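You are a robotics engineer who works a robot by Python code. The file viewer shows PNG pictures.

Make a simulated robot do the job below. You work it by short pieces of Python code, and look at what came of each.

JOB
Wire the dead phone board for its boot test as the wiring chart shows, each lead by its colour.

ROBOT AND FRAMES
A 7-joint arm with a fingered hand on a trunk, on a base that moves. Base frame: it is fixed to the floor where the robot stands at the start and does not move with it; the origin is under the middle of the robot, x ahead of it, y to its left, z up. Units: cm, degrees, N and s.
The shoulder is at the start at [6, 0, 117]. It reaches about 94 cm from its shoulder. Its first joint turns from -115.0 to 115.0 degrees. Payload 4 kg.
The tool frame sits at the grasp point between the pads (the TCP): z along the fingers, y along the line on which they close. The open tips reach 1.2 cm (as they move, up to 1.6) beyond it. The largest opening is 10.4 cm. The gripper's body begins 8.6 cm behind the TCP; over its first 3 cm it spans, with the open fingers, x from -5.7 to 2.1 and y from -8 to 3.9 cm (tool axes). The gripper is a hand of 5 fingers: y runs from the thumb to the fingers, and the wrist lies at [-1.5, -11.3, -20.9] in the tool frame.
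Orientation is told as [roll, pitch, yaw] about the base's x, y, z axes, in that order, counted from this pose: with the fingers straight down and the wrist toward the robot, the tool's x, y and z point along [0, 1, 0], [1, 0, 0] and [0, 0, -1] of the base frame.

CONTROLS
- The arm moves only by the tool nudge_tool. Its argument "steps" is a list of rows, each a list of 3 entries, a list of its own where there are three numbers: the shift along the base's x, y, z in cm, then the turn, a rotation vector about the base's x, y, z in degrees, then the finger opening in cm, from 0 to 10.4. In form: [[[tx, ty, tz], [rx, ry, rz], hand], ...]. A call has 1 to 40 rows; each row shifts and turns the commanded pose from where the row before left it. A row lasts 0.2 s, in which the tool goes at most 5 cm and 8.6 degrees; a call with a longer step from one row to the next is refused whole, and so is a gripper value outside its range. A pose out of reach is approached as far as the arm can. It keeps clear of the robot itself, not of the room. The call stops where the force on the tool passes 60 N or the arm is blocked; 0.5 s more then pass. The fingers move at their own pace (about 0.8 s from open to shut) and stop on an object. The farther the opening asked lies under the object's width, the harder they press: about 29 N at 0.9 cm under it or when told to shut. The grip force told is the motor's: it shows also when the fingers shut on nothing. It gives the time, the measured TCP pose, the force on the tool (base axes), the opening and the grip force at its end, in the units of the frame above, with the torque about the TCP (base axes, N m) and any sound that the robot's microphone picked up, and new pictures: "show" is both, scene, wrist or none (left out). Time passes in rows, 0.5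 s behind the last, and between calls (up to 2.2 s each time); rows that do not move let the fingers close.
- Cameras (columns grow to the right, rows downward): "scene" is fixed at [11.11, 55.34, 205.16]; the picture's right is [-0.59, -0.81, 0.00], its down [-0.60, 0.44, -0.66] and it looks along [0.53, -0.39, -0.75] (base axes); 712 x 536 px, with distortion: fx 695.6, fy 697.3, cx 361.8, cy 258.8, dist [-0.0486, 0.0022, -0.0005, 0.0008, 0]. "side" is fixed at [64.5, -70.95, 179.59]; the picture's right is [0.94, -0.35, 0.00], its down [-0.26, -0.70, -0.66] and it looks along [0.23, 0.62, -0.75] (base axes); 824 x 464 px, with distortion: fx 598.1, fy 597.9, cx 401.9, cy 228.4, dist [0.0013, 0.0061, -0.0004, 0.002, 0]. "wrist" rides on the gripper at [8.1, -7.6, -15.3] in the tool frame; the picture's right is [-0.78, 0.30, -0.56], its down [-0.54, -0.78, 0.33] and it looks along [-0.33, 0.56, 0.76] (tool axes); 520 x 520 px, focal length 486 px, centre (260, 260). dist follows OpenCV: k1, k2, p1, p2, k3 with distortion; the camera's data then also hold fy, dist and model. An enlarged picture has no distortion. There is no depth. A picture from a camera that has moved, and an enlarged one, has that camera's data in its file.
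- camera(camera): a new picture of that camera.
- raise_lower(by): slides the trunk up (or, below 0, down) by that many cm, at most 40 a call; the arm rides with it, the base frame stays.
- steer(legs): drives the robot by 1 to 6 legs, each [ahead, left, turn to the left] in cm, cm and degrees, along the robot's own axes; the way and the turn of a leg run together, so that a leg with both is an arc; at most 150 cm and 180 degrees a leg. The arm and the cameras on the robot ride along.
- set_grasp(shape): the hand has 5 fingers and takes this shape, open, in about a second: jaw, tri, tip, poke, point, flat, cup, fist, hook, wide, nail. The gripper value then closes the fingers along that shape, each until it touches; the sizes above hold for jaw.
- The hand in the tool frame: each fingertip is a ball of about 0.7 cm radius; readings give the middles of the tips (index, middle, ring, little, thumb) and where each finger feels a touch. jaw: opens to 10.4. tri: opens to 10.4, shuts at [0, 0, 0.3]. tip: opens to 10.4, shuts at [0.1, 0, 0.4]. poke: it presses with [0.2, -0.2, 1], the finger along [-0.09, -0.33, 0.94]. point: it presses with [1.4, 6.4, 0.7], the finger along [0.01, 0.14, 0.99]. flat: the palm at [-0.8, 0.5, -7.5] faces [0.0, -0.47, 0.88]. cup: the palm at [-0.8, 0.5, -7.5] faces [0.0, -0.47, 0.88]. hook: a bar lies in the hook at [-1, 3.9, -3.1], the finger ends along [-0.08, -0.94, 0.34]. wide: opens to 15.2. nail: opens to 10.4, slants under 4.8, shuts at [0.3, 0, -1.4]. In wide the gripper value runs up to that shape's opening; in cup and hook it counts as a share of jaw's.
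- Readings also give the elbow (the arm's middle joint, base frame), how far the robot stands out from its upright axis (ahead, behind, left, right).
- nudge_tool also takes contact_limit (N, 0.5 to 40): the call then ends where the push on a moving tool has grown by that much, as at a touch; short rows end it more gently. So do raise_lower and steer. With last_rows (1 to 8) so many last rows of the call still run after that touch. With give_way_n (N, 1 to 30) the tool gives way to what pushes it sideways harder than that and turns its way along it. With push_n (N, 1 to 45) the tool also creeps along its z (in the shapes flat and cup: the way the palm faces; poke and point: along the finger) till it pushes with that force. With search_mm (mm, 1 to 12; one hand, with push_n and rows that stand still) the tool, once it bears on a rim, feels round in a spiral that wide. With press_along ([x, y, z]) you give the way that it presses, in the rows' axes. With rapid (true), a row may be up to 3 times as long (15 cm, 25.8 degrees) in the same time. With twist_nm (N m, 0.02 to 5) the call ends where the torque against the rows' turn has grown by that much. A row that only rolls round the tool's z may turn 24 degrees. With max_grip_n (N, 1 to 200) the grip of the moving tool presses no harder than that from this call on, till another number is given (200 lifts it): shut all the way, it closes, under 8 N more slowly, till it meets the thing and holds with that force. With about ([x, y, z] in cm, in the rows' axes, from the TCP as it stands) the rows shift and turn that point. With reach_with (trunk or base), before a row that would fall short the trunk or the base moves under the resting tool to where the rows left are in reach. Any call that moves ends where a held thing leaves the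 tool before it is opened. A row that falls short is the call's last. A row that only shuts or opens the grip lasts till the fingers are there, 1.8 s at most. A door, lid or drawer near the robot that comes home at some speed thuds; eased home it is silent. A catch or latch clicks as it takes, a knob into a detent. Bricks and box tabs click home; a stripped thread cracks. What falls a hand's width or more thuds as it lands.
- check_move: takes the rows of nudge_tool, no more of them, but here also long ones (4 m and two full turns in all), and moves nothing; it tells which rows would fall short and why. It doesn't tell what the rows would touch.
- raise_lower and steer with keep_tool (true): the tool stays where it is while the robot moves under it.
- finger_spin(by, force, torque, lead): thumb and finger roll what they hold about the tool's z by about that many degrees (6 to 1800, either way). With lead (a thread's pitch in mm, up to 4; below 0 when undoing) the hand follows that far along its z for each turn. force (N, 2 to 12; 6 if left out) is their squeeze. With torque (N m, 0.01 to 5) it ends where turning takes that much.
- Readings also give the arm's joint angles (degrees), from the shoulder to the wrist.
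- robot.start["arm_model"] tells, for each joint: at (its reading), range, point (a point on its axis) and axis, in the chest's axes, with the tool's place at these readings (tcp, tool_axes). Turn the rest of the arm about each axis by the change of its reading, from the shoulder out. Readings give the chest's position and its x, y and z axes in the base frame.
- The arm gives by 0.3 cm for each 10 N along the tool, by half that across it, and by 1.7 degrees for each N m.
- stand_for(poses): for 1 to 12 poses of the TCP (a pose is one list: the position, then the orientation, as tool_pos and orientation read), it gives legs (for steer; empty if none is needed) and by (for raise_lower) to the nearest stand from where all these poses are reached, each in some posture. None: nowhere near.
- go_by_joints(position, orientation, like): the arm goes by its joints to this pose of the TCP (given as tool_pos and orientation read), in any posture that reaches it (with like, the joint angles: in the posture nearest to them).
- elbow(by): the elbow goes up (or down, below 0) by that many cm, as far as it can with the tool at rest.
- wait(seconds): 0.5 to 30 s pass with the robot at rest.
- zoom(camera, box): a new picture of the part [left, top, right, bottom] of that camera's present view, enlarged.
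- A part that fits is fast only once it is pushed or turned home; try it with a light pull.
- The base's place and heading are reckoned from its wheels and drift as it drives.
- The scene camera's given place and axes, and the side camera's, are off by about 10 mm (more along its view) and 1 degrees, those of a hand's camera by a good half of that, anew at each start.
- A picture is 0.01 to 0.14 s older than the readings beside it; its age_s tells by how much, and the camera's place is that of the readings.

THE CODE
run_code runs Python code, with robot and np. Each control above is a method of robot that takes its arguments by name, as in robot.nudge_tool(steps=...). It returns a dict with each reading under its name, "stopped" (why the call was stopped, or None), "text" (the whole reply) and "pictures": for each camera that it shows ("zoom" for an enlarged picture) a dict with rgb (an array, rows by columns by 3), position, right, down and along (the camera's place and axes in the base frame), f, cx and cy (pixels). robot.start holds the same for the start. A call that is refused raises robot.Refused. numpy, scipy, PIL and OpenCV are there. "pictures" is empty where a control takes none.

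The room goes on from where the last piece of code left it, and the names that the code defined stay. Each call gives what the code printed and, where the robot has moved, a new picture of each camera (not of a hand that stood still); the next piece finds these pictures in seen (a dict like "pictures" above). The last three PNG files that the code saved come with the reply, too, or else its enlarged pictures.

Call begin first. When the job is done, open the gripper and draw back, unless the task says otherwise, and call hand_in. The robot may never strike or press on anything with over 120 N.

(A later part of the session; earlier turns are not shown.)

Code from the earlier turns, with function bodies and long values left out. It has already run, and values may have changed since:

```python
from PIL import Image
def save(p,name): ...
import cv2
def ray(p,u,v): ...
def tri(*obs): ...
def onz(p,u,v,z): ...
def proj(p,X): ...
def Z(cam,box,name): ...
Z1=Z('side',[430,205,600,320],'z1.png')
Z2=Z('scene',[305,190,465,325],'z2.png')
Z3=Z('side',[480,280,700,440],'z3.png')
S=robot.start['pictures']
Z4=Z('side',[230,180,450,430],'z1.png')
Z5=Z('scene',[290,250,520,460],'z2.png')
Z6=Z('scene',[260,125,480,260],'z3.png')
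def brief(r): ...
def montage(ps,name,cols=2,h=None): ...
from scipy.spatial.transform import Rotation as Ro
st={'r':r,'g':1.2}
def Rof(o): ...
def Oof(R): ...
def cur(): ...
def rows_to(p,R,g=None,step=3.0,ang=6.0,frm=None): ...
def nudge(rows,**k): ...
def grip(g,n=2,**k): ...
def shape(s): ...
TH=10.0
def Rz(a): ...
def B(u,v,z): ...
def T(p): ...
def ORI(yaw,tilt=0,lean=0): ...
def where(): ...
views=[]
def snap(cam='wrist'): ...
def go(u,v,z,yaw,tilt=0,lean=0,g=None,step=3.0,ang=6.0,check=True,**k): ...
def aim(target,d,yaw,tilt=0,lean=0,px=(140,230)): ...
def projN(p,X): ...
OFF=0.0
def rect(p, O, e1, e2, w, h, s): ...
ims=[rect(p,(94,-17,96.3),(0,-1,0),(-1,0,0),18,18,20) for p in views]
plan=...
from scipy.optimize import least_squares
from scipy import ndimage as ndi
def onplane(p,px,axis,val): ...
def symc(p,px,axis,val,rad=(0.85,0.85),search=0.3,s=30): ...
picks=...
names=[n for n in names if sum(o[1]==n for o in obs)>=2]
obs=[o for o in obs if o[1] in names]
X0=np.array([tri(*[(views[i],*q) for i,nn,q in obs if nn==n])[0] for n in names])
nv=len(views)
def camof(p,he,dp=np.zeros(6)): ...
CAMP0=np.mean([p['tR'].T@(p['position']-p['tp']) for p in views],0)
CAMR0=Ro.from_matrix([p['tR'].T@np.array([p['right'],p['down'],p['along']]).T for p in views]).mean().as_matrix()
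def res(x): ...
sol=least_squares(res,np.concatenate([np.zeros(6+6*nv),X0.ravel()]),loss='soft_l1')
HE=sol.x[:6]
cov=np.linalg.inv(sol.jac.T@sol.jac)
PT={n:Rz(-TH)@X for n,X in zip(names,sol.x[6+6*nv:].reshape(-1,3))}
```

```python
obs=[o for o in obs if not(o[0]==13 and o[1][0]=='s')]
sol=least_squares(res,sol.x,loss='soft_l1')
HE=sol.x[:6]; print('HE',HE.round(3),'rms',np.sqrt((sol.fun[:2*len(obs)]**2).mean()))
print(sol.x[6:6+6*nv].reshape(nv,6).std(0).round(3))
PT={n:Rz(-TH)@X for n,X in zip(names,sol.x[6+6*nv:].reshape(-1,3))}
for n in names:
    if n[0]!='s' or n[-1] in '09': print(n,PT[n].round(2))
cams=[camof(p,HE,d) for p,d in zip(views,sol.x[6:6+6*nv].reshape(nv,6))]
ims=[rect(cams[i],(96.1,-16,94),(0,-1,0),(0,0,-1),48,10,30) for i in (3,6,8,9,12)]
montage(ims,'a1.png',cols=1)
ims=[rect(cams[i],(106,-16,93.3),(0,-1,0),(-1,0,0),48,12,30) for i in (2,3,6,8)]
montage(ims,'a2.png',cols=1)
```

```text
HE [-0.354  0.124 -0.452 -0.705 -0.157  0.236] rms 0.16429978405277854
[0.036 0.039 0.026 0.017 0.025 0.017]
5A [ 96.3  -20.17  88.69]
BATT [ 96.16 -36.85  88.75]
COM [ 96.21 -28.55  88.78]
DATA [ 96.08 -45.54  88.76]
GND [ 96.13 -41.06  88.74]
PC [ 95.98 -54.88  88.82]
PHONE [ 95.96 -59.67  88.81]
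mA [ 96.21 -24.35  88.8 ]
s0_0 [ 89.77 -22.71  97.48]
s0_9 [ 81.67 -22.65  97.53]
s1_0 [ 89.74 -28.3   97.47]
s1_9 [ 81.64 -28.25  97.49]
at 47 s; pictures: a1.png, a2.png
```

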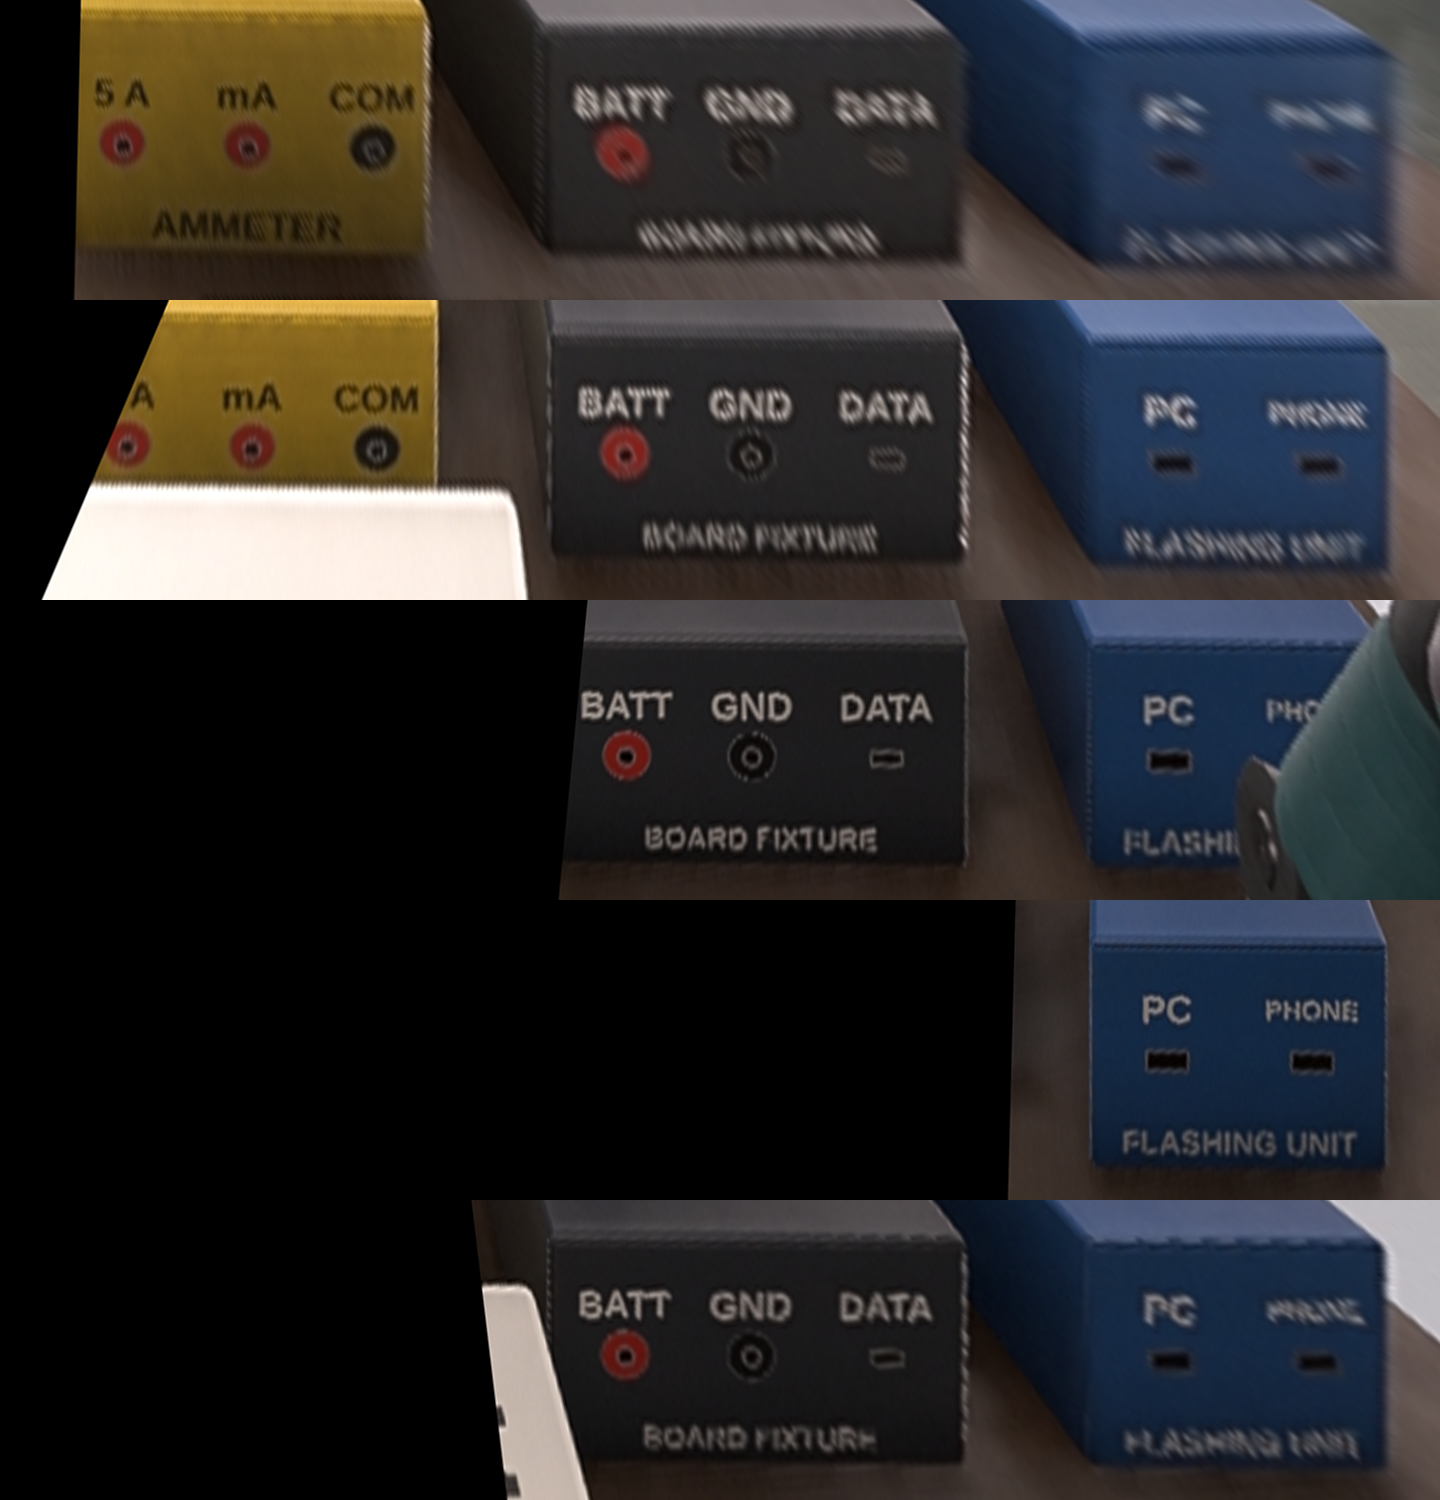

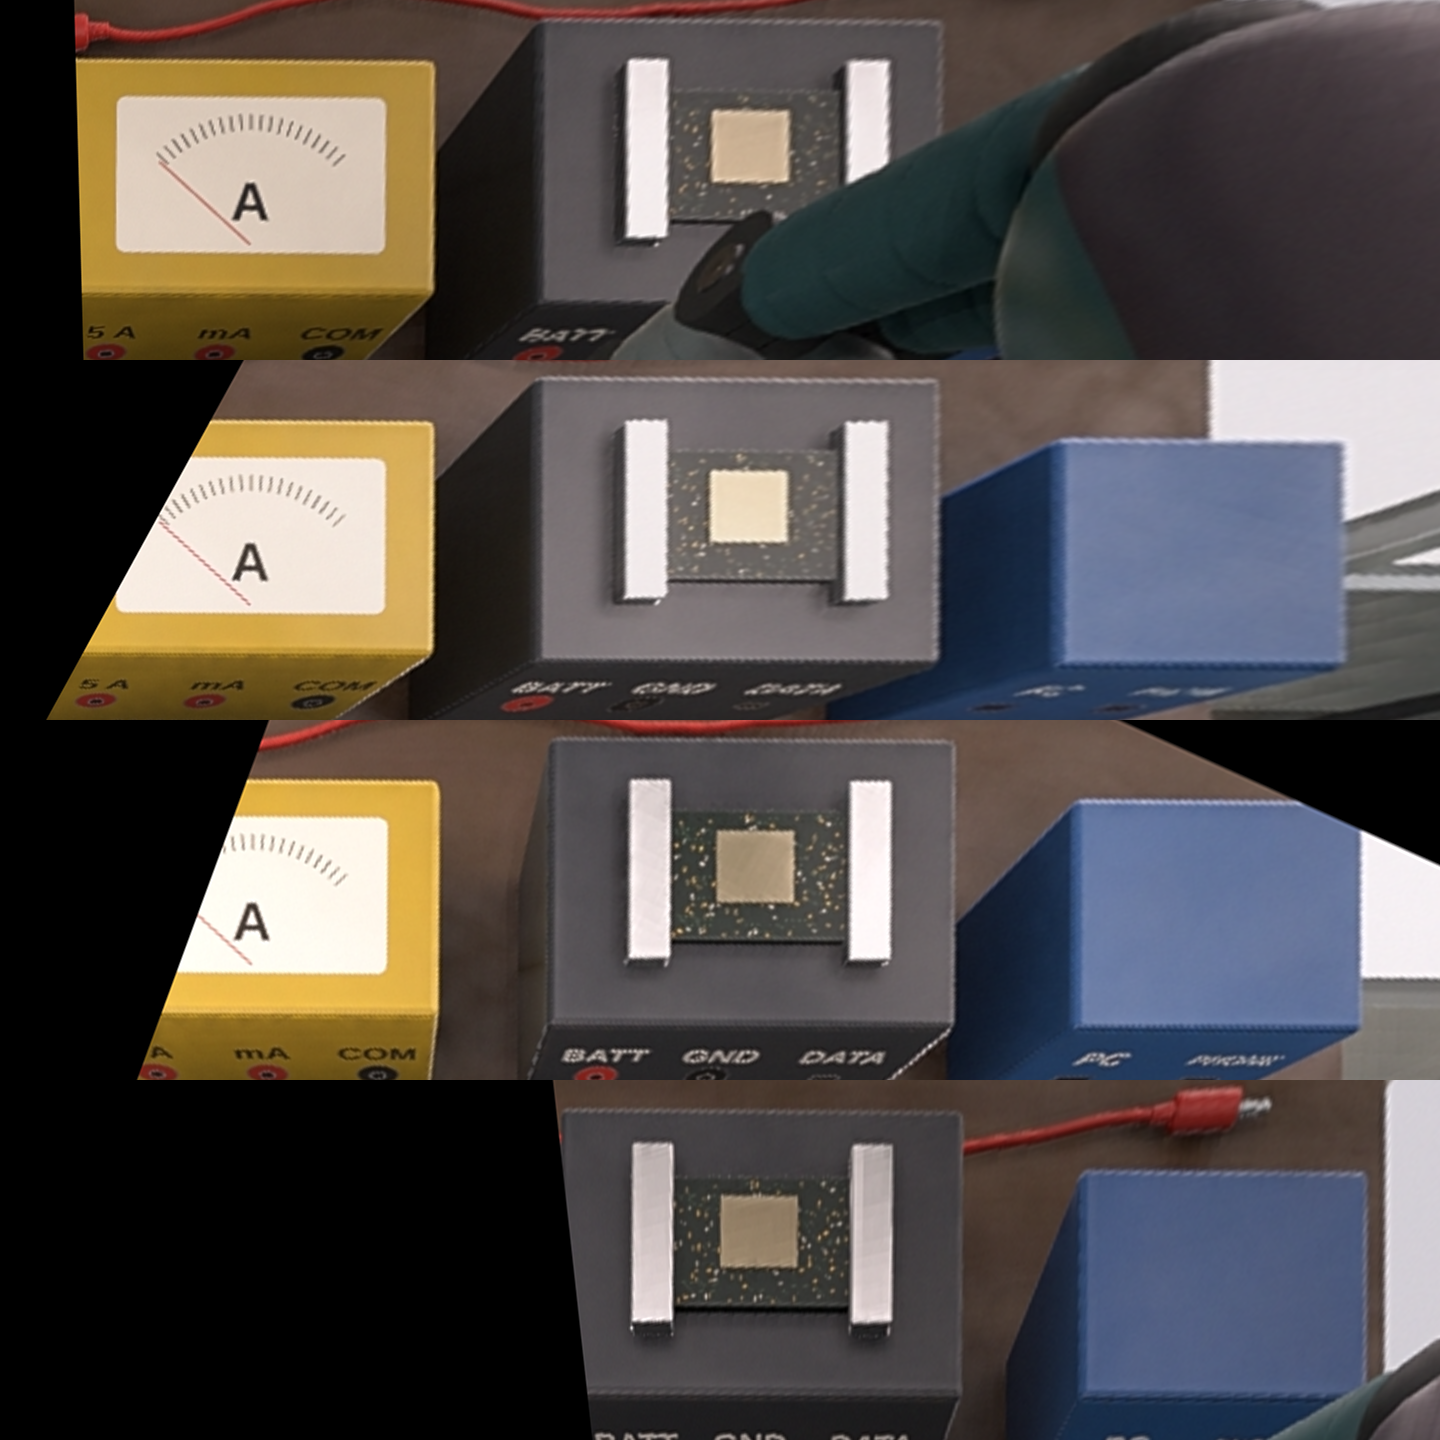

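```python
PB={n:Rz(TH)@X for n,X in PT.items()}
TH=9.57
PT={n:Rz(-TH)@X for n,X in PB.items()}
def fixcam(p,d):
    q=dict(p);Rn=np.array([p['right'],p['down'],p['along']]).T
    Rc=Ro.from_rotvec(np.radians(d[3:6])).as_matrix()@Rn
    q['position']=p['position']+d[:3];q['right'],q['down'],q['along']=Rc.T;return q
known_side=[(Z1,'COM',(238,302)),(Z1,'BATT',(343,429)),(Z3,'GND',(189,143)),(Z3,'DATA',(235,199)),(Z3,'PC',(338,325)),(Z3,'PHONE',(395,396))]
known_sc=[(Z2,'5A',(203,272)),(Z2,'GND',(446,88)),(Z2,'DATA',(495,50)),(Z6,'PC',(596,243)),(Z6,'PHONE',(633,213)),(Z2,'s0_0',(318,199)),(Z2,'s1_0',(388,146)),(Z2,'s0_9',(431,276)),(Z2,'s1_9',(501,220))]
pairs={'yLt':((Z4,324,103),(Z5,235,352)),'yRt':((Z4,520,425),(Z5,574,46)),'bLt':((Z4,248,24),(Z5,107,516)),'bRt':((Z4,480,443),(Z5,607,70)),'rLt':((Z1,324,56),(Z6,96,442)),'rRt':((Z3,670,322),(Z6,487,121)),
'plus':((Z4,435,217),(Z2,501,457)),'minus':((Z4,476,281),(Z2,601,370)),'supFL':((Z4,422,151),(Z2,482,380)),'supFR':((Z4,489,247),(Z2,638,247)),'supBL':((Z1,62,87),(Z2,245,216)),'supBR':((Z1,216,277),(Z2,404,97)),
'ammFL':((Z1,126,97),(Z2,176,236)),'ammBR':((Z1,411,207),(Z2,232,62)),'wLr':((Z1,501,50),(Z6,63,359)),'wRt':((Z3,668,226),(Z6,411,122))}
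zk={'yLt':85.9,'yRt':85.9,'bLt':85.9,'bRt':85.9,'rLt':85.9,'rRt':85.9,'plus':88.77,'minus':88.77,'supFL':97.45,'supFR':97.45,'supBL':97.45,'supBR':97.45}
pn=list(pairs)
def res2(x):
    a,b=x[:6],x[6:12];X=x[12:].reshape(-1,3);r=[]
    for p,n,q in known_side: r+=list(projN(fixcam(p,a),PB[n])[0]-q)
    for p,n,q in known_sc: r+=list(projN(fixcam(p,b),PB[n])[0]-q)
    for n,Xi in zip(pn,X):
        (p,u,v),(p2,u2,v2)=pairs[n]
        r+=list((projN(fixcam(p,a),Xi)[0]-(u,v))/2)+list((projN(fixcam(p2,b),Xi)[0]-(u2,v2))/2)
        if n in zk: r.append((Xi[2]-zk[n])/0.2)
    return np.concatenate([r,x[:12]/1.2])
s2=least_squares(res2,np.concatenate([np.zeros(12),np.ravel([tri(*pairs[n])[0] for n in pn])]),loss='soft_l1')
FX={'side':s2.x[:6],'scene':s2.x[6:12]}; print(FX,np.abs(s2.fun).max(),s2.fun.std())
for n,X in zip(pn,s2.x[12:].reshape(-1,3)): PT[n]=Rz(-TH)@X
for n in PT:
    if n[:2] not in('s0','s1'): print(n,PT[n].round(2))
def cal(p,cam):
    return camof(p,HE) if cam=='wrist' else fixcam(p,FX[cam])
def C(cam): 
    p=cal(robot.camera(camera=cam)['pictures'][cam],cam); p['tp'],p['tR']=cur(); return p
def ZC(cam,box):
    p=cal(robot.zoom(camera=cam,box=[int(b) for b in box])['pictures']['zoom'],cam); p['tp'],p['tR']=cur(); return p
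def grid(I,O,e1,e2,s,step=5,lab=True):
    I=I.copy(); O=np.array(O,float)
    for ax,e,n in ((0,e1,I.shape[1]),(1,e2,I.shape[0])):
        e=np.array(e,float);k=int(np.argmax(abs(e)));sg=e[k]
        a,b=sorted((O[k],O[k]+sg*n/s))
        for t in np.arange(np.ceil(a/step)*step,b,step):
            q=int(round((t-O[k])/sg*s)); J=I.copy()
            if ax==0: cv2.line(J,(q,0),(q,I.shape[0]),(0,255,255),1)
            else: cv2.line(J,(0,q),(I.shape[1],q),(0,255,255),1)
            I=cv2.addWeighted(I,0.7,J,0.3,0)
            cv2.putText(I,'%g'%t,(q+2,12) if ax==0 else (2,q-2),cv2.FONT_HERSHEY_SIMPLEX,0.4,(0,255,255),1)
    return I
def top(p,u1,v1,w,h,z=85.7,s=12,step=5):
    return grid(rect(p,(u1,v1,z),(0,-1,0),(-1,0,0),w,h,s),(u1,v1,z),(0,-1,0),(-1,0,0),s,step)
Image.fromarray(top(cal(S['side'],'side'),130,30,105,70)).save('a1.png')
Image.fromarray(top(cal(S['scene'],'scene'),130,30,105,70)).save('a2.png')
```

```text
{'side': array([-0.17544823,  0.21238343, -1.17229283,  0.62567221,  0.033431  ,
       -0.04141346]), 'scene': array([-0.63414206,  1.38772728,  0.52499123, -0.19751096, -0.77413333,
       -0.07349313])} 1.7313722840059143 0.4683165553590753
5A [ 96.45 -19.45  88.69]
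BATT [ 96.43 -36.13  88.75]
COM [ 96.42 -27.83  88.78]
DATA [ 96.42 -44.81  88.76]
GND [ 96.43 -40.33  88.74]
PC [ 96.39 -54.16  88.82]
PHONE [ 96.4  -58.95  88.81]
mA [ 96.4  -23.63  88.8 ]
yLt [72.19  1.88 85.88]
yRt [ 72.45 -42.2   85.75]
bLt [69.27 18.22 85.89]
bRt [ 68.58 -41.9   85.76]
rLt [111.01 -14.84  85.76]
rRt [114.8  -62.71  85.76]
plus [ 75.25 -20.72  89.12]
minus [ 75.29 -29.18  89.04]
supFL [ 75.32 -18.6   97.38]
supFR [ 75.44 -31.3   97.38]
supBL [ 92.1  -18.58  97.29]
supBR [ 92.05 -31.27  97.31]
ammFL [ 96.49 -17.56  93.18]
ammBR [104.21 -29.82  93.04]
wLr [119.55 -19.05  85.48]
wRt [119.51 -58.19  85.66]
at 47 s; pictures: a1.png, a2.png
```

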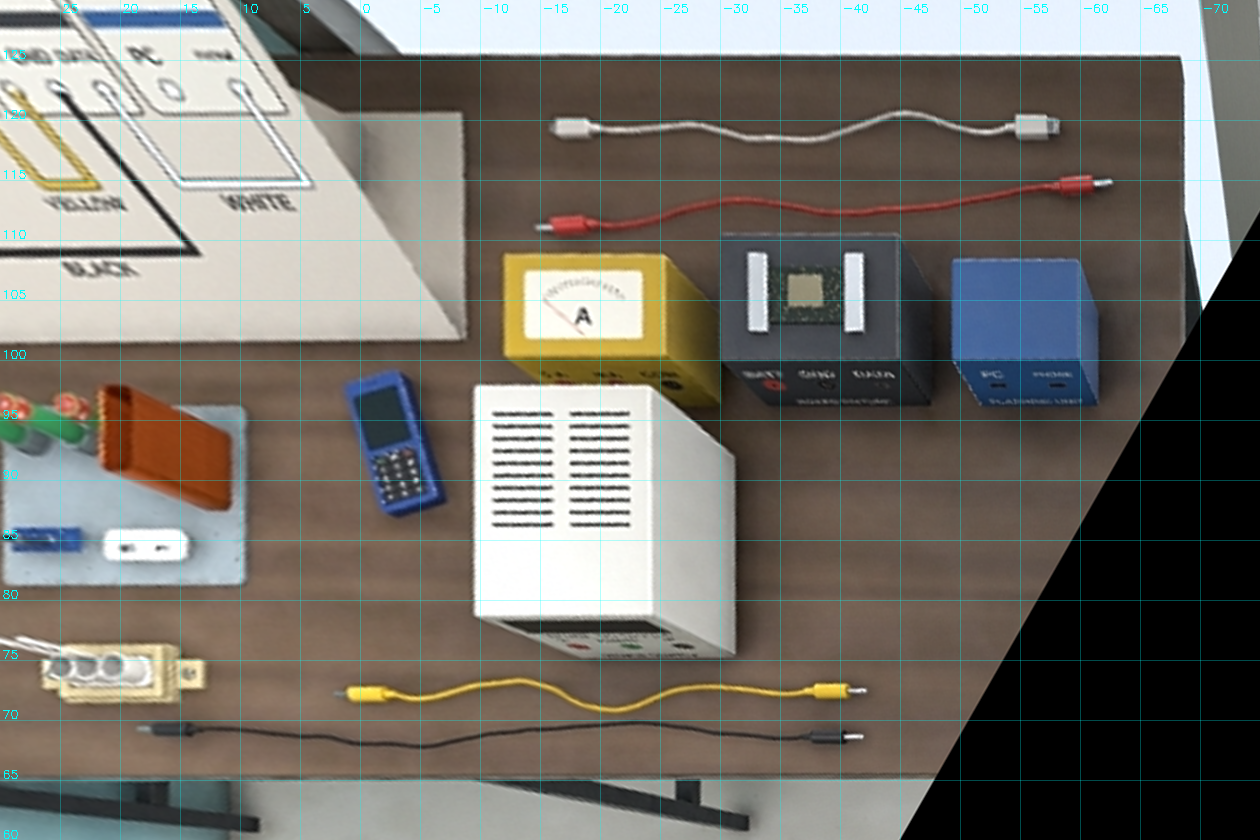

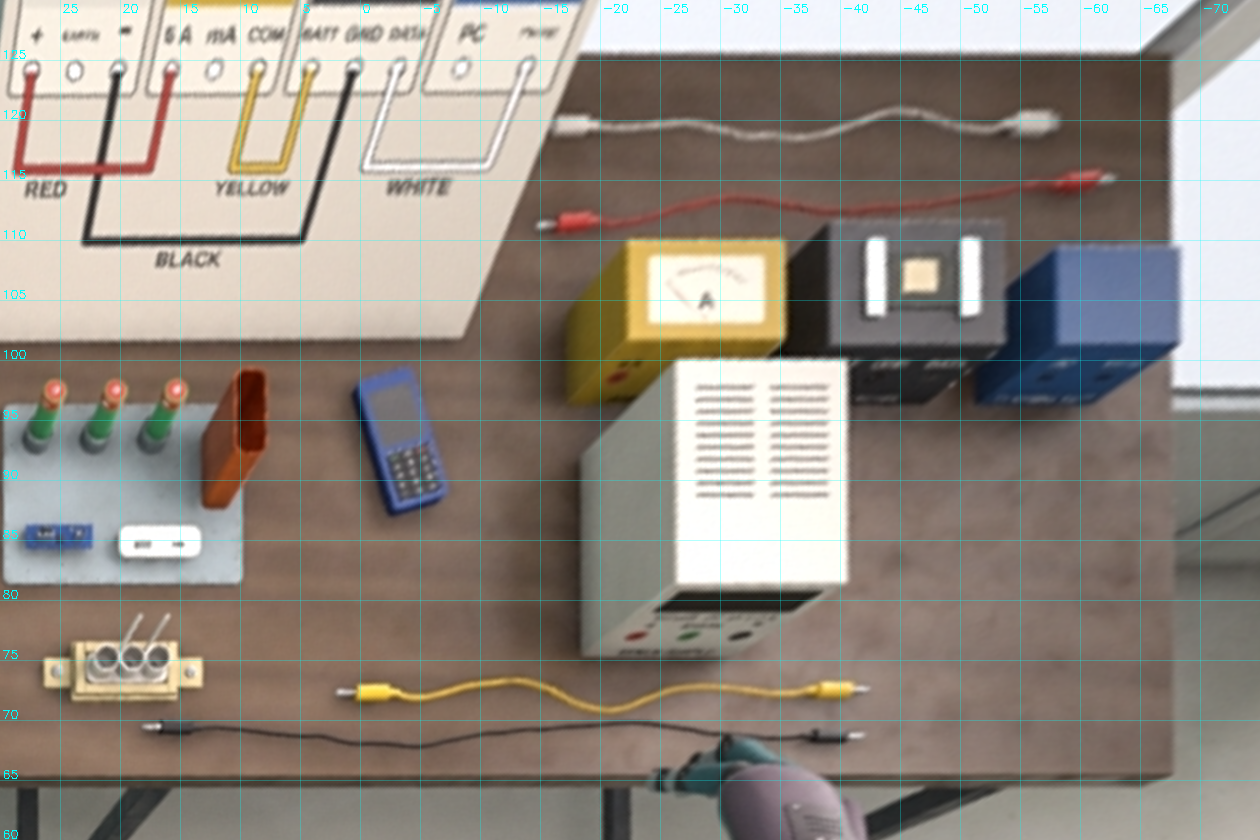

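```python
def gj(u,v,z,yaw,tilt=0,lean=0,like=None):
    k={} if like is None else {'like':[float(a) for a in like]}
    r=robot.go_by_joints(position=[float(a) for a in B(u,v,z)],orientation=[float(a) for a in Oof(ORI(yaw,tilt,lean))],**k); st['r']=r; return r
go(76,-24,112,-70,20); where()
gj(84,-40,112,0,30,like=[30,10,0,120,60,30,-60]); where()
shape('tip'); grip(0.5)
go(84,-36,100,0,30); where()
```

```text
uvz [ 75.93 -24.14 112.04] yaw -69.6 tilt 19.8 yz -0.002 F [ 0.1 -0.2  0.2] gap 2.8 gf 0.0 stop None J [-62.9, -17.2, -36.2, 137.8, 119.0, -59.3, -41.8]
uvz [ 84.05 -39.97 111.94] yaw 0.0 tilt 30.0 yz 0.002 F [-0.5  0.5  0.2] gap 2.8 gf 0.0 stop None J [51.9, 18.9, 8.4, 107.5, 54.0, 56.2, -66.5]
uvz [ 84.04 -36.02 100.06] yaw 0.1 tilt 30.1 yz 0.002 F [ 0.5 -0.7  0.5] gap 0.61 gf 0.0 stop None J [52.0, 31.8, 13.6, 116.6, 68.2, 40.6, -88.1]
at 59 s; pictures: scene, wrist, side
```

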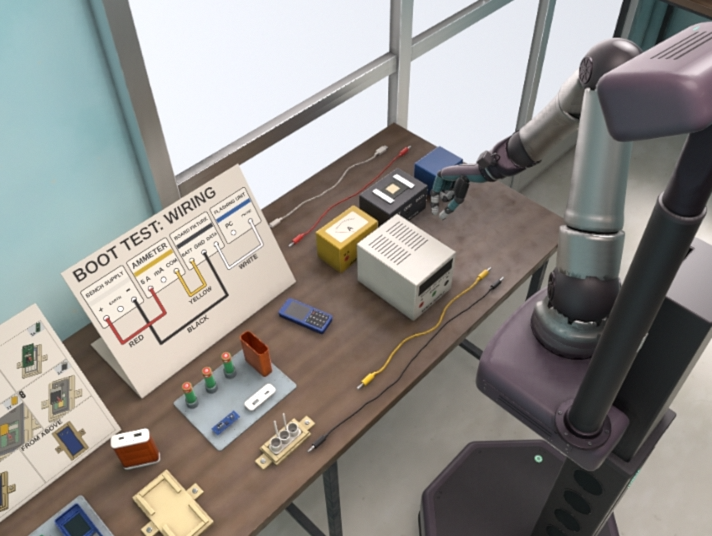

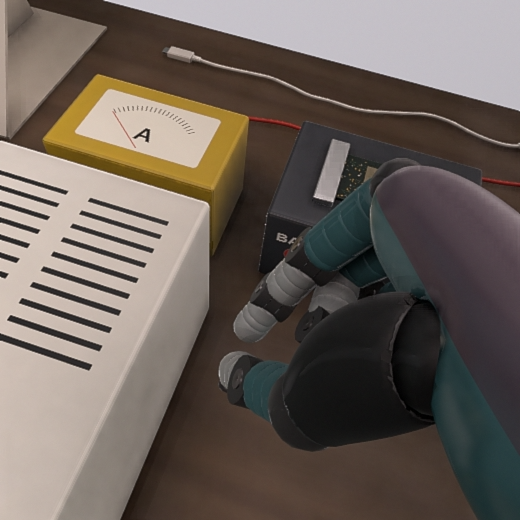

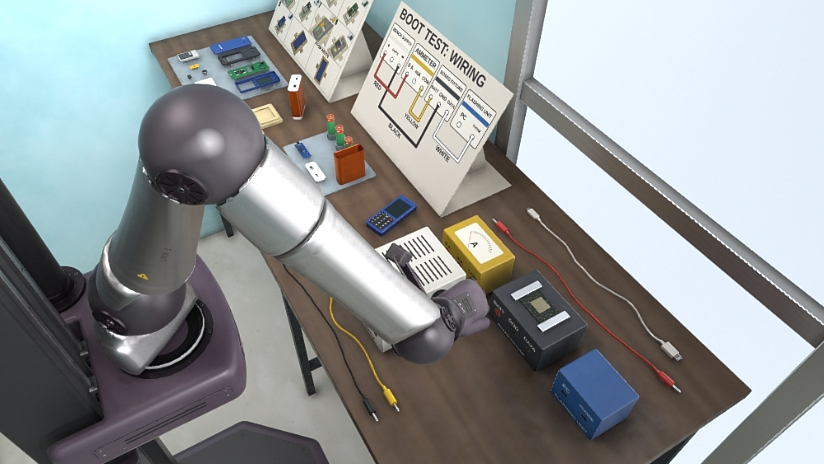

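```python
go(79,-34.5,90.5,0,30); where()
def step(du=0,dv=0,dz=0,n=1,g=None,still=0,**k):
    g=st['g'] if g is None else g
    d=[float(a) for a in B(du,dv,dz)/n]
    return nudge([[d,[0,0,0],g]]*n+[[[0,0,0],[0,0,0],g]]*still,**k)
def F(): return T(st['r']['wrist_force']).round(1)
def P(): return T(st['r']['tool_pos'])
r=step(dv=3,n=15,contact_limit=2.5); print(r['text'])
for i in range(8):
    r=step(dv=0.12,still=2); print(P(),F())
    if np.linalg.norm(F())>14: break
print(r['text'])
step(dv=-2.5,n=2); where()
p=ZC('scene',[305,190,465,325])
Image.fromarray(top(p,96,-15,20,24,z=97.45,s=30,step=2)).save('a1.png')
```

```text
uvz [ 78.93 -34.37  90.37] yaw -0.3 tilt 30.0 yz -0.002 F [-0.2 -0.3  0. ] gap 0.61 gf 0.0 stop None J [59.1, 45.6, 16.7, 123.5, 84.4, 33.6, -118.0]
time_s: 63.3
tool_pos: [83.23, -18.71, 90.47]
orientation: [29.9, 0.2, 9.2]
wrist_force: [1.0, -2.9, 0.9]
torque: [-0.05, -0.04, -0.04]
finger_gap: 0.44
gripper_force: 0.0
shape: tip
fingertips: [[0.05, 0.94, 0.42], [-0.94, -0.4, -4.67], [-2.45, -0.66, -5.5], [-3.61, -0.77, -6.17], [0.0, -1.12, 0.27]]
touch: [[0.44, 1.16, 1.2], -, -, -, -]
joint angles: [58.3, 45.4, 18.8, 126.1, 90.1, 31.7, -122.5]
elbow: [64.29, -35.13, 141.78]
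joints allow a turn about the tool's z of: [360.0, -200.0]
trunk travel left (down, up): [-75.0, 24.0]
robot x, y, heading: [41.67, -17.4, 9.9]
stands out: [44.7, 27.6, 27.6, 29.2]
chest position: [42.11, -17.37, 116.99]
chest axes: [[0.9855, 0.1696, -0.0009], [-0.1696, 0.9855, 0.0006], [0.001, -0.0004, 1.0]]
stopped in row 14: the force on the tool changed by as much as was asked; the commanded pose now lies on the row's line, as far along as the tool got
[ 78.97 -32.27  90.46] [ 0.7 -4.1 -1. ]
[ 78.97 -32.23  90.67] [-0.4 -1.8  0.9]
[ 79.09 -32.27  90.7 ] [ 0.2 -4.1  0.5]
[ 79.14 -32.26  90.66] [ 1.6 -5.1 -0.1]
[ 79.17 -32.29  90.48] [ 2.1 -8.   0.7]
[ 79.09 -32.3   90.58] [ 1.  -9.4  0.7]
[ 79.09 -32.28  90.56] [  2.1 -12.7   1.2]
[ 79.11 -32.27  90.57] [  1.2 -14.9   0.6]
time_s: 72.4
tool_pos: [83.37, -18.67, 90.57]
orientation: [29.3, 0.3, 8.5]
wrist_force: [3.7, -14.5, 0.6]
mean force: [3.58, -14.27, 0.35]
torque: [-0.11, -0.03, -0.15]
finger_gap: 0.63
gripper_force: 0.1
shape: tip
fingertips: [[0.11, 1.01, 0.43], [-0.9, -0.27, -4.67], [-2.49, -0.69, -5.51], [-3.54, -0.85, -6.12], [-0.03, -1.13, 0.27]]
touch: [[0.36, 1.21, 1.16], -, -, -, [0.39, -1.28, 1.1]]
joint angles: [58.0, 44.9, 19.3, 126.8, 93.1, 30.7, -124.5]
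elbow: [64.4, -35.09, 141.65]
joints allow a turn about the tool's z of: [360.0, -200.0]
trunk travel left (down, up): [-75.0, 24.0]
robot x, y, heading: [41.67, -17.4, 9.9]
stands out: [44.9, 27.6, 27.6, 29.2]
chest position: [42.14, -17.53, 117.02]
chest axes: [[0.9855, 0.1694, -0.0011], [-0.1694, 0.9855, 0.0021], [0.0014, -0.0018, 1.0]]
uvz [ 79.03 -33.87  90.44] yaw -0.5 tilt 29.9 yz -0.007 F [ 0.3 -0.4 -0.3] gap 0.34 gf 0.0 stop None J [58.9, 45.7, 17.2, 124.0, 85.9, 33.0, -119.1]
at 73 s; pictures: scene, wrist, side, a1.png
```

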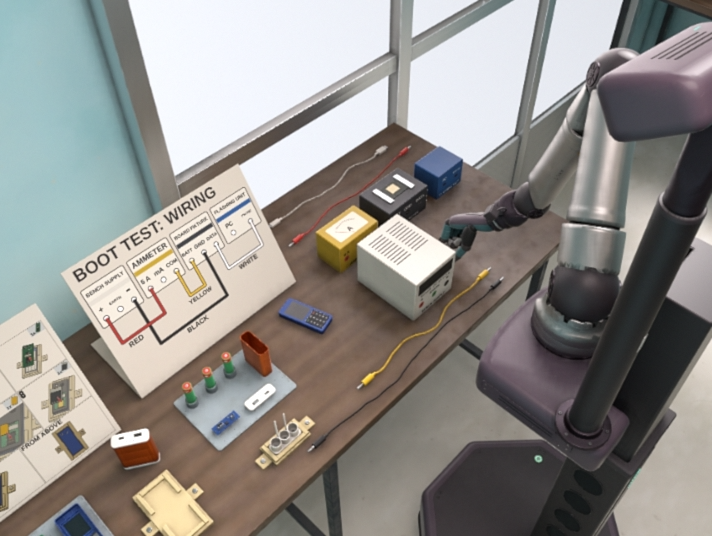

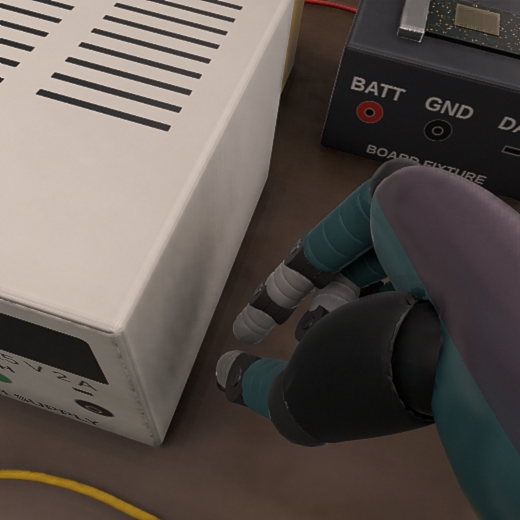

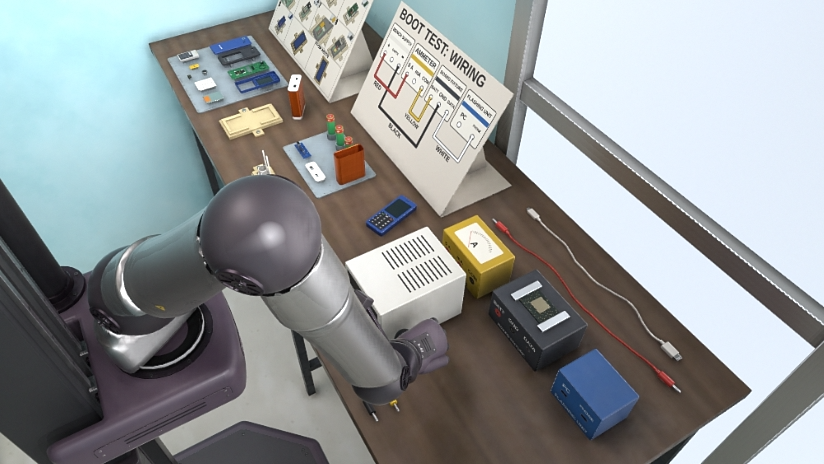

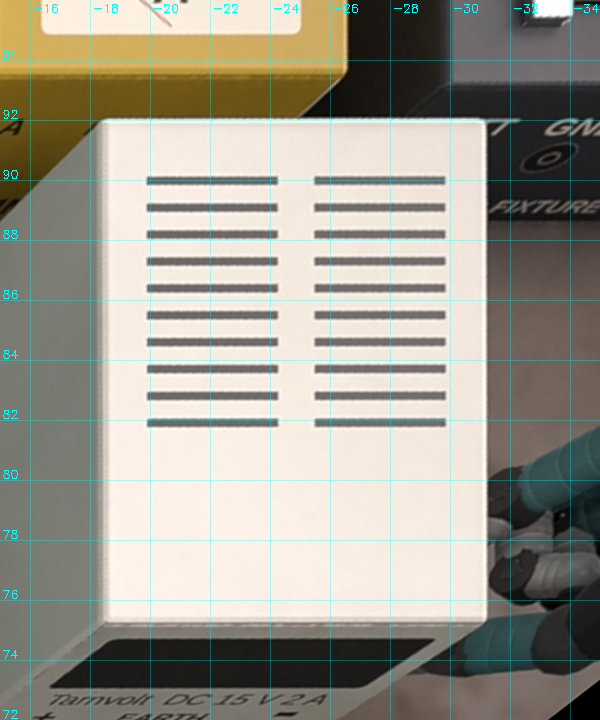

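```python
go(80,-36,102,0,30); go(98.5,-31.9,100,0,20); where()
r=go(98.5,-31.9,92.5,0,20,step=1,contact_limit=4); where()
r=step(dv=2.4,n=12,contact_limit=2.5); print(r['stopped'],P(),F())
for i in range(12):
    r=step(dv=0.14,still=2); print(P(),F())
    if np.linalg.norm(F())>18 or P()[1]>-30.0: break
print(r['touch'])
step(dv=-1.5,n=2); where()
p=ZC('scene',[305,190,465,325])
Image.fromarray(top(p,107,-15,20,14,z=93.25,s=30,step=2)).save('a1.png')
```

```text
uvz [ 98.4  -31.83 100.06] yaw 0.1 tilt 19.6 yz 0.000 F [ 0.1  0.5 -0.4] gap 0.34 gf 0.0 stop None J [30.7, 38.3, 12.7, 98.6, 58.3, 24.7, -66.1]
uvz [ 98.59 -32.04  92.4 ] yaw 0.2 tilt 19.9 yz 0.003 F [-0.3 -0.6  0.4] gap 0.34 gf 0.1 stop None J [37.3, 50.0, 21.1, 97.8, 67.6, 16.8, -83.4]
stopped in row 10: the force on the tool changed by as much as was asked; the commanded pose now lies on the row's line, as far along as the tool got [ 98.56 -30.7   92.53] [-0.  -1.4 -1.8]
[ 98.59 -30.68  92.55] [-0.8 -2.7 -0.3]
[ 98.57 -30.66  92.55] [-0.2 -4.5  0.7]
[ 98.61 -30.66  92.54] [-1.  -5.6 -1.4]
[ 98.62 -30.61  92.46] [ 0.7 -6.5  0.2]
[ 98.57 -30.71  92.49] [ 1.1 -9.7  0.1]
[ 98.57 -30.71  92.51] [ -0.1 -12.5  -0.2]
[ 98.65 -30.71  92.38] [  0.4 -14.2   0.4]
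[ 98.63 -30.61  92.5 ] [ -0.7 -15.6   0.4]
[ 98.69 -30.77  92.47] [ -1.5 -18.1   1.2]
[[0.39, 0.75, 1.03], None, None, None, [0.58, -0.65, 0.36]]
uvz [ 98.53 -30.88  92.37] yaw -0.1 tilt 20.1 yz 0.003 F [ 0.4 -0.7 -0.6] gap 0.47 gf 0.1 stop stopped in row 2: the held thing left the tool; the commanded pose is now the measured one J [37.3, 50.0, 22.8, 98.6, 68.2, 14.8, -83.6]
at 95 s; pictures: scene, wrist, side, a1.png
```

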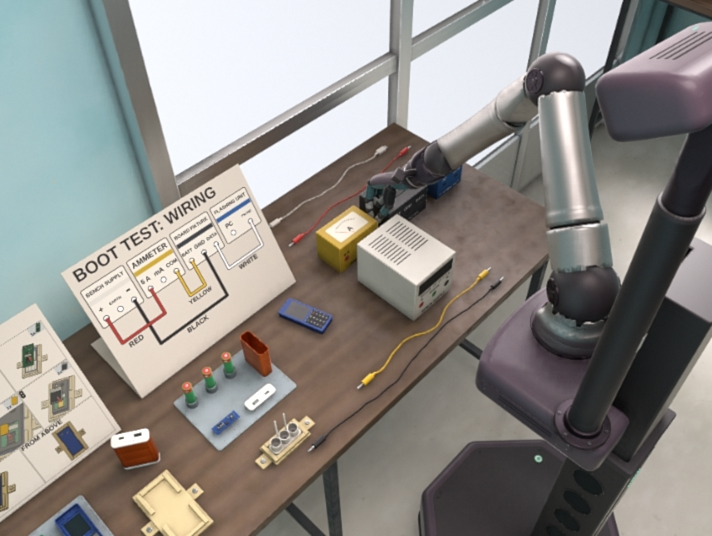

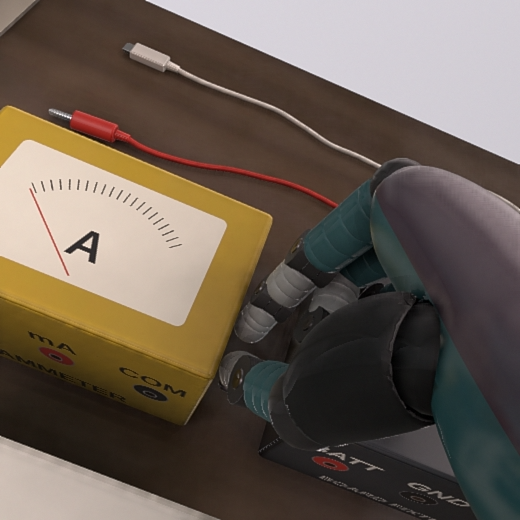

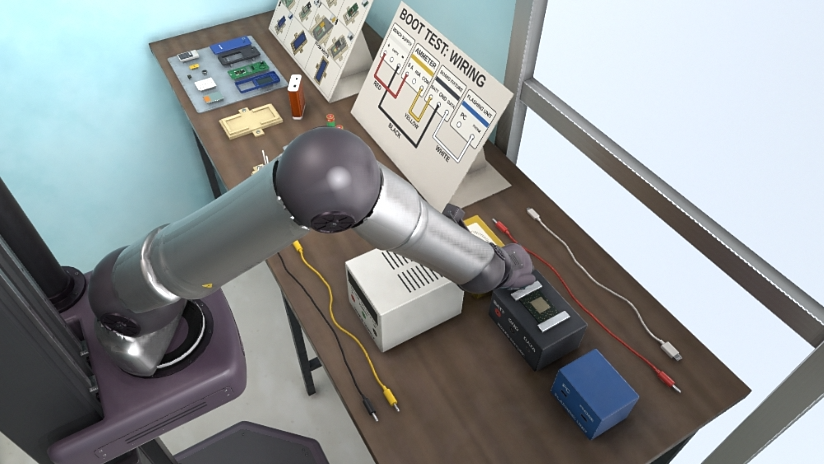

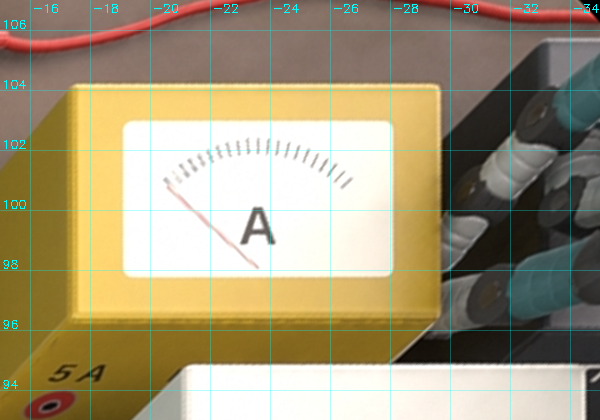

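```python
step(dv=-0.6); step(dz=9,n=4); where()
def shift(a,b,box):
    x0,y0,x1,y1=box
    A=cv2.cvtColor(np.asarray(a['rgb']).astype(np.uint8),cv2.COLOR_RGB2GRAY)[y0:y1,x0:x1].astype(np.float32)
    Bm=cv2.cvtColor(np.asarray(b['rgb']).astype(np.uint8),cv2.COLOR_RGB2GRAY)[y0:y1,x0:x1].astype(np.float32)
    W=np.eye(2,3,dtype=np.float32)
    c,W=cv2.findTransformECC(A,Bm,W,cv2.MOTION_TRANSLATION,(3,100,1e-6),None,3)
    return round(c,3),W[:,2].round(3)
p=ZC('scene',[305,190,465,325])
print('amm',shift(Z2,p,(110,80,260,200)),'sup',shift(Z2,p,(300,150,520,300)),'supfront',shift(Z2,p,(480,330,620,490)),'phone',shift(Z2,p,(10,450,140,535)))
save(p,'a1.png')
print(st['r']['text'])
```

```text
uvz [ 98.61 -30.74 101.53] yaw -0.1 tilt 20.1 yz 0.003 F [-0.2  0.1  0.4] gap 0.47 gf 0.1 stop None J [29.2, 36.3, 12.1, 99.1, 57.6, 25.3, -63.3]
amm (0.996, array([-0.075, -0.023], dtype=float32)) sup (0.985, array([-0.138,  0.097], dtype=float32)) supfront (0.994, array([-0.078,  0.067], dtype=float32)) phone (0.963, array([-0.012, -0.   ], dtype=float32))
time_s: 96.7
tool_pos: [102.35, -13.92, 101.53]
orientation: [20.1, -0.2, 9.5]
wrist_force: [-0.2, 0.1, 0.4]
torque: [-0.01, 0.02, -0.01]
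finger_gap: 0.47
gripper_force: 0.1
shape: tip
fingertips: [[0.08, 1.0, 0.4], [-0.93, -0.31, -4.77], [-2.51, -0.7, -5.61], [-3.57, -0.93, -6.1], [0.01, -1.05, 0.33]]
joint angles: [29.2, 36.3, 12.1, 99.1, 57.6, 25.3, -63.3]
elbow: [67.41, -23.55, 145.43]
joints allow a turn about the tool's z of: [160.0, -140.0]
trunk travel left (down, up): [-74.9, 24.1]
robot x, y, heading: [41.67, -17.39, 9.9]
stands out: [64.3, 27.6, 27.6, 27.6]
chest position: [41.96, -17.3, 117.03]
chest axes: [[0.9855, 0.1696, -0.0014], [-0.1696, 0.9855, -0.0001], [0.0014, 0.0004, 1.0]]
at 97 s; pictures: scene, wrist, side, a1.png
```

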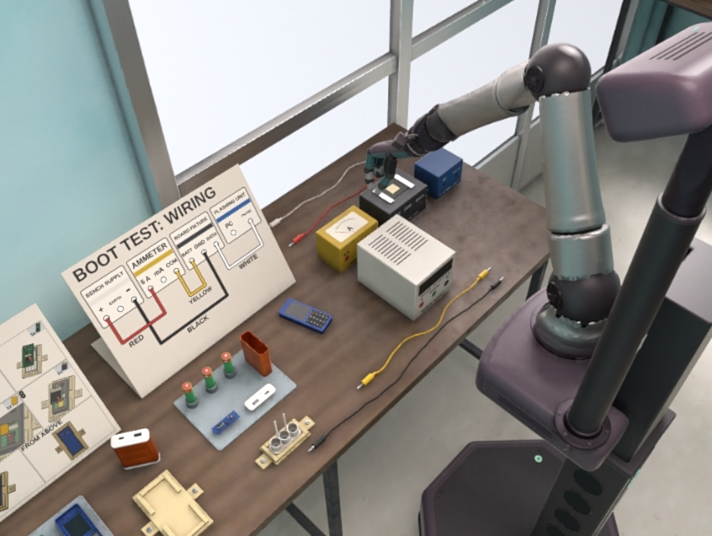

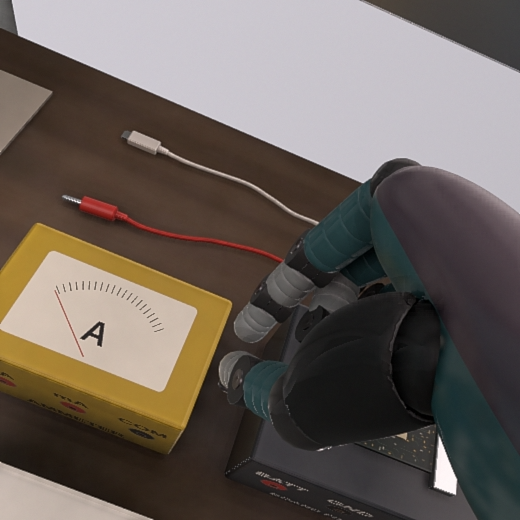

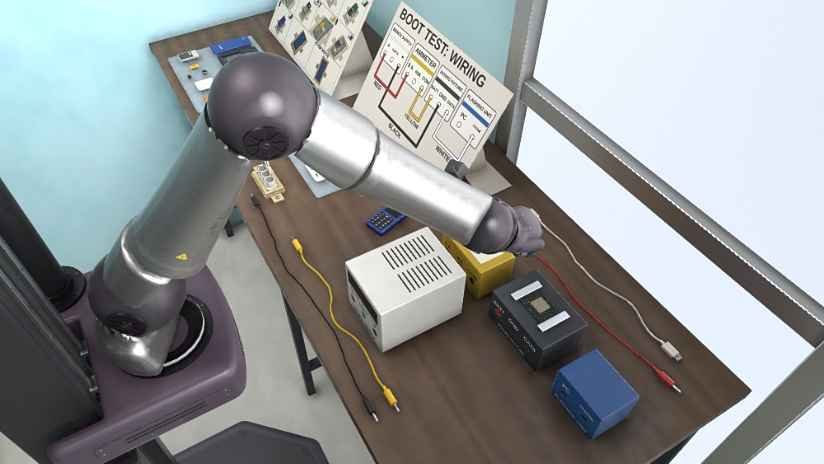

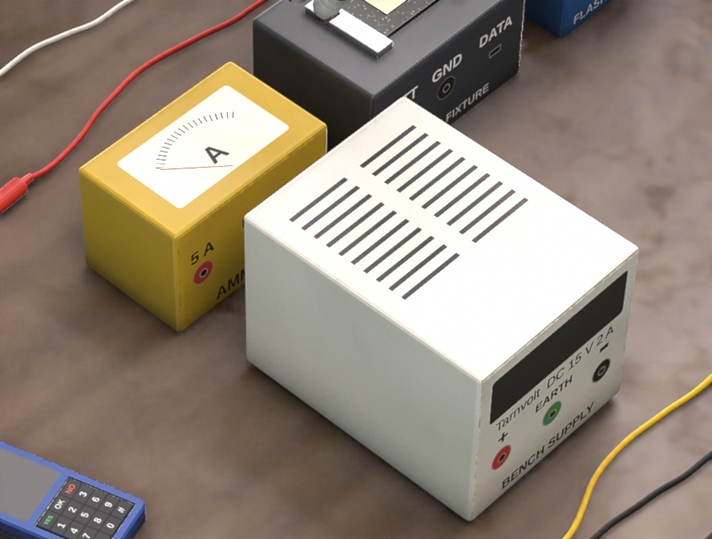

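```python
go(90,-37,104,0,30); go(78,-36,104,0,45); go(77.5,-34,95.5,0,45); where()
r=step(dv=3,n=15,contact_limit=2.5); print(r['stopped'],P(),F())
v0=P()[1]; pa=ZC('scene',[335,200,465,320])
for i in range(12):
    r=step(dv=0.22,still=2); print(P(),F(),r['fingertips'][0])
    if np.linalg.norm(F())>29 or P()[1]>v0+0.5: break
pb=ZC('scene',[335,200,465,320])
r=step(dv=-4,n=4); where()
if r['stopped']: step(dv=-2,n=2); where()
pc=ZC('scene',[335,200,465,320])
for box in [(200,100,480,300),(100,250,300,450)]: print(shift(pa,pb,box),shift(pa,pc,box))
montage([pa,pb],'a1.png')
```

```text
uvz [ 77.38 -34.26  95.25] yaw 0.3 tilt 45.0 yz 0.003 F [0.8 0.8 0.2] gap 0.47 gf 0.0 stop None J [60.9, 43.7, 11.6, 120.5, 70.0, 51.5, -99.1]
stopped in row 11: the force on the tool changed by as much as was asked; the commanded pose now lies on the row's line, as far along as the tool got [ 77.54 -32.48  95.27] [ 0.9 -1.3 -0.2]
[ 77.36 -32.42  95.3 ] [ 2.2 -3.5  0.8] [0.08, 1.0, 0.4]
[ 77.34 -32.44  95.35] [ 0.3 -7.8  0.1] [0.08, 1.0, 0.4]
[ 77.57 -32.45  95.22] [  0.2 -10.9   0.9] [0.09, 0.86, 0.44]
[ 77.44 -32.33  95.22] [ -0.1 -11.4  -0.2] [0.11, 0.83, 0.43]
[ 77.32 -32.18  95.26] [ -3.5 -11.5   0. ] [0.11, 0.83, 0.43]
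[ 77.39 -31.95  95.3 ] [ -4.2 -13.   -0.5] [0.06, 0.79, 0.29]
uvz [ 77.19 -35.23  95.33] yaw 0.2 tilt 44.8 yz 0.002 F [ 0.5 -0.8  0. ] gap 0.45 gf 0.1 stop None J [61.6, 43.9, 11.1, 119.3, 68.5, 52.4, -98.2]
(0.808, array([-1.882,  3.771], dtype=float32)) (0.804, array([-1.899,  3.767], dtype=float32))
(0.988, array([-2.911,  2.766], dtype=float32)) (0.988, array([-3.024,  2.787], dtype=float32))
at 111 s; pictures: scene, wrist, side, a1.png
```

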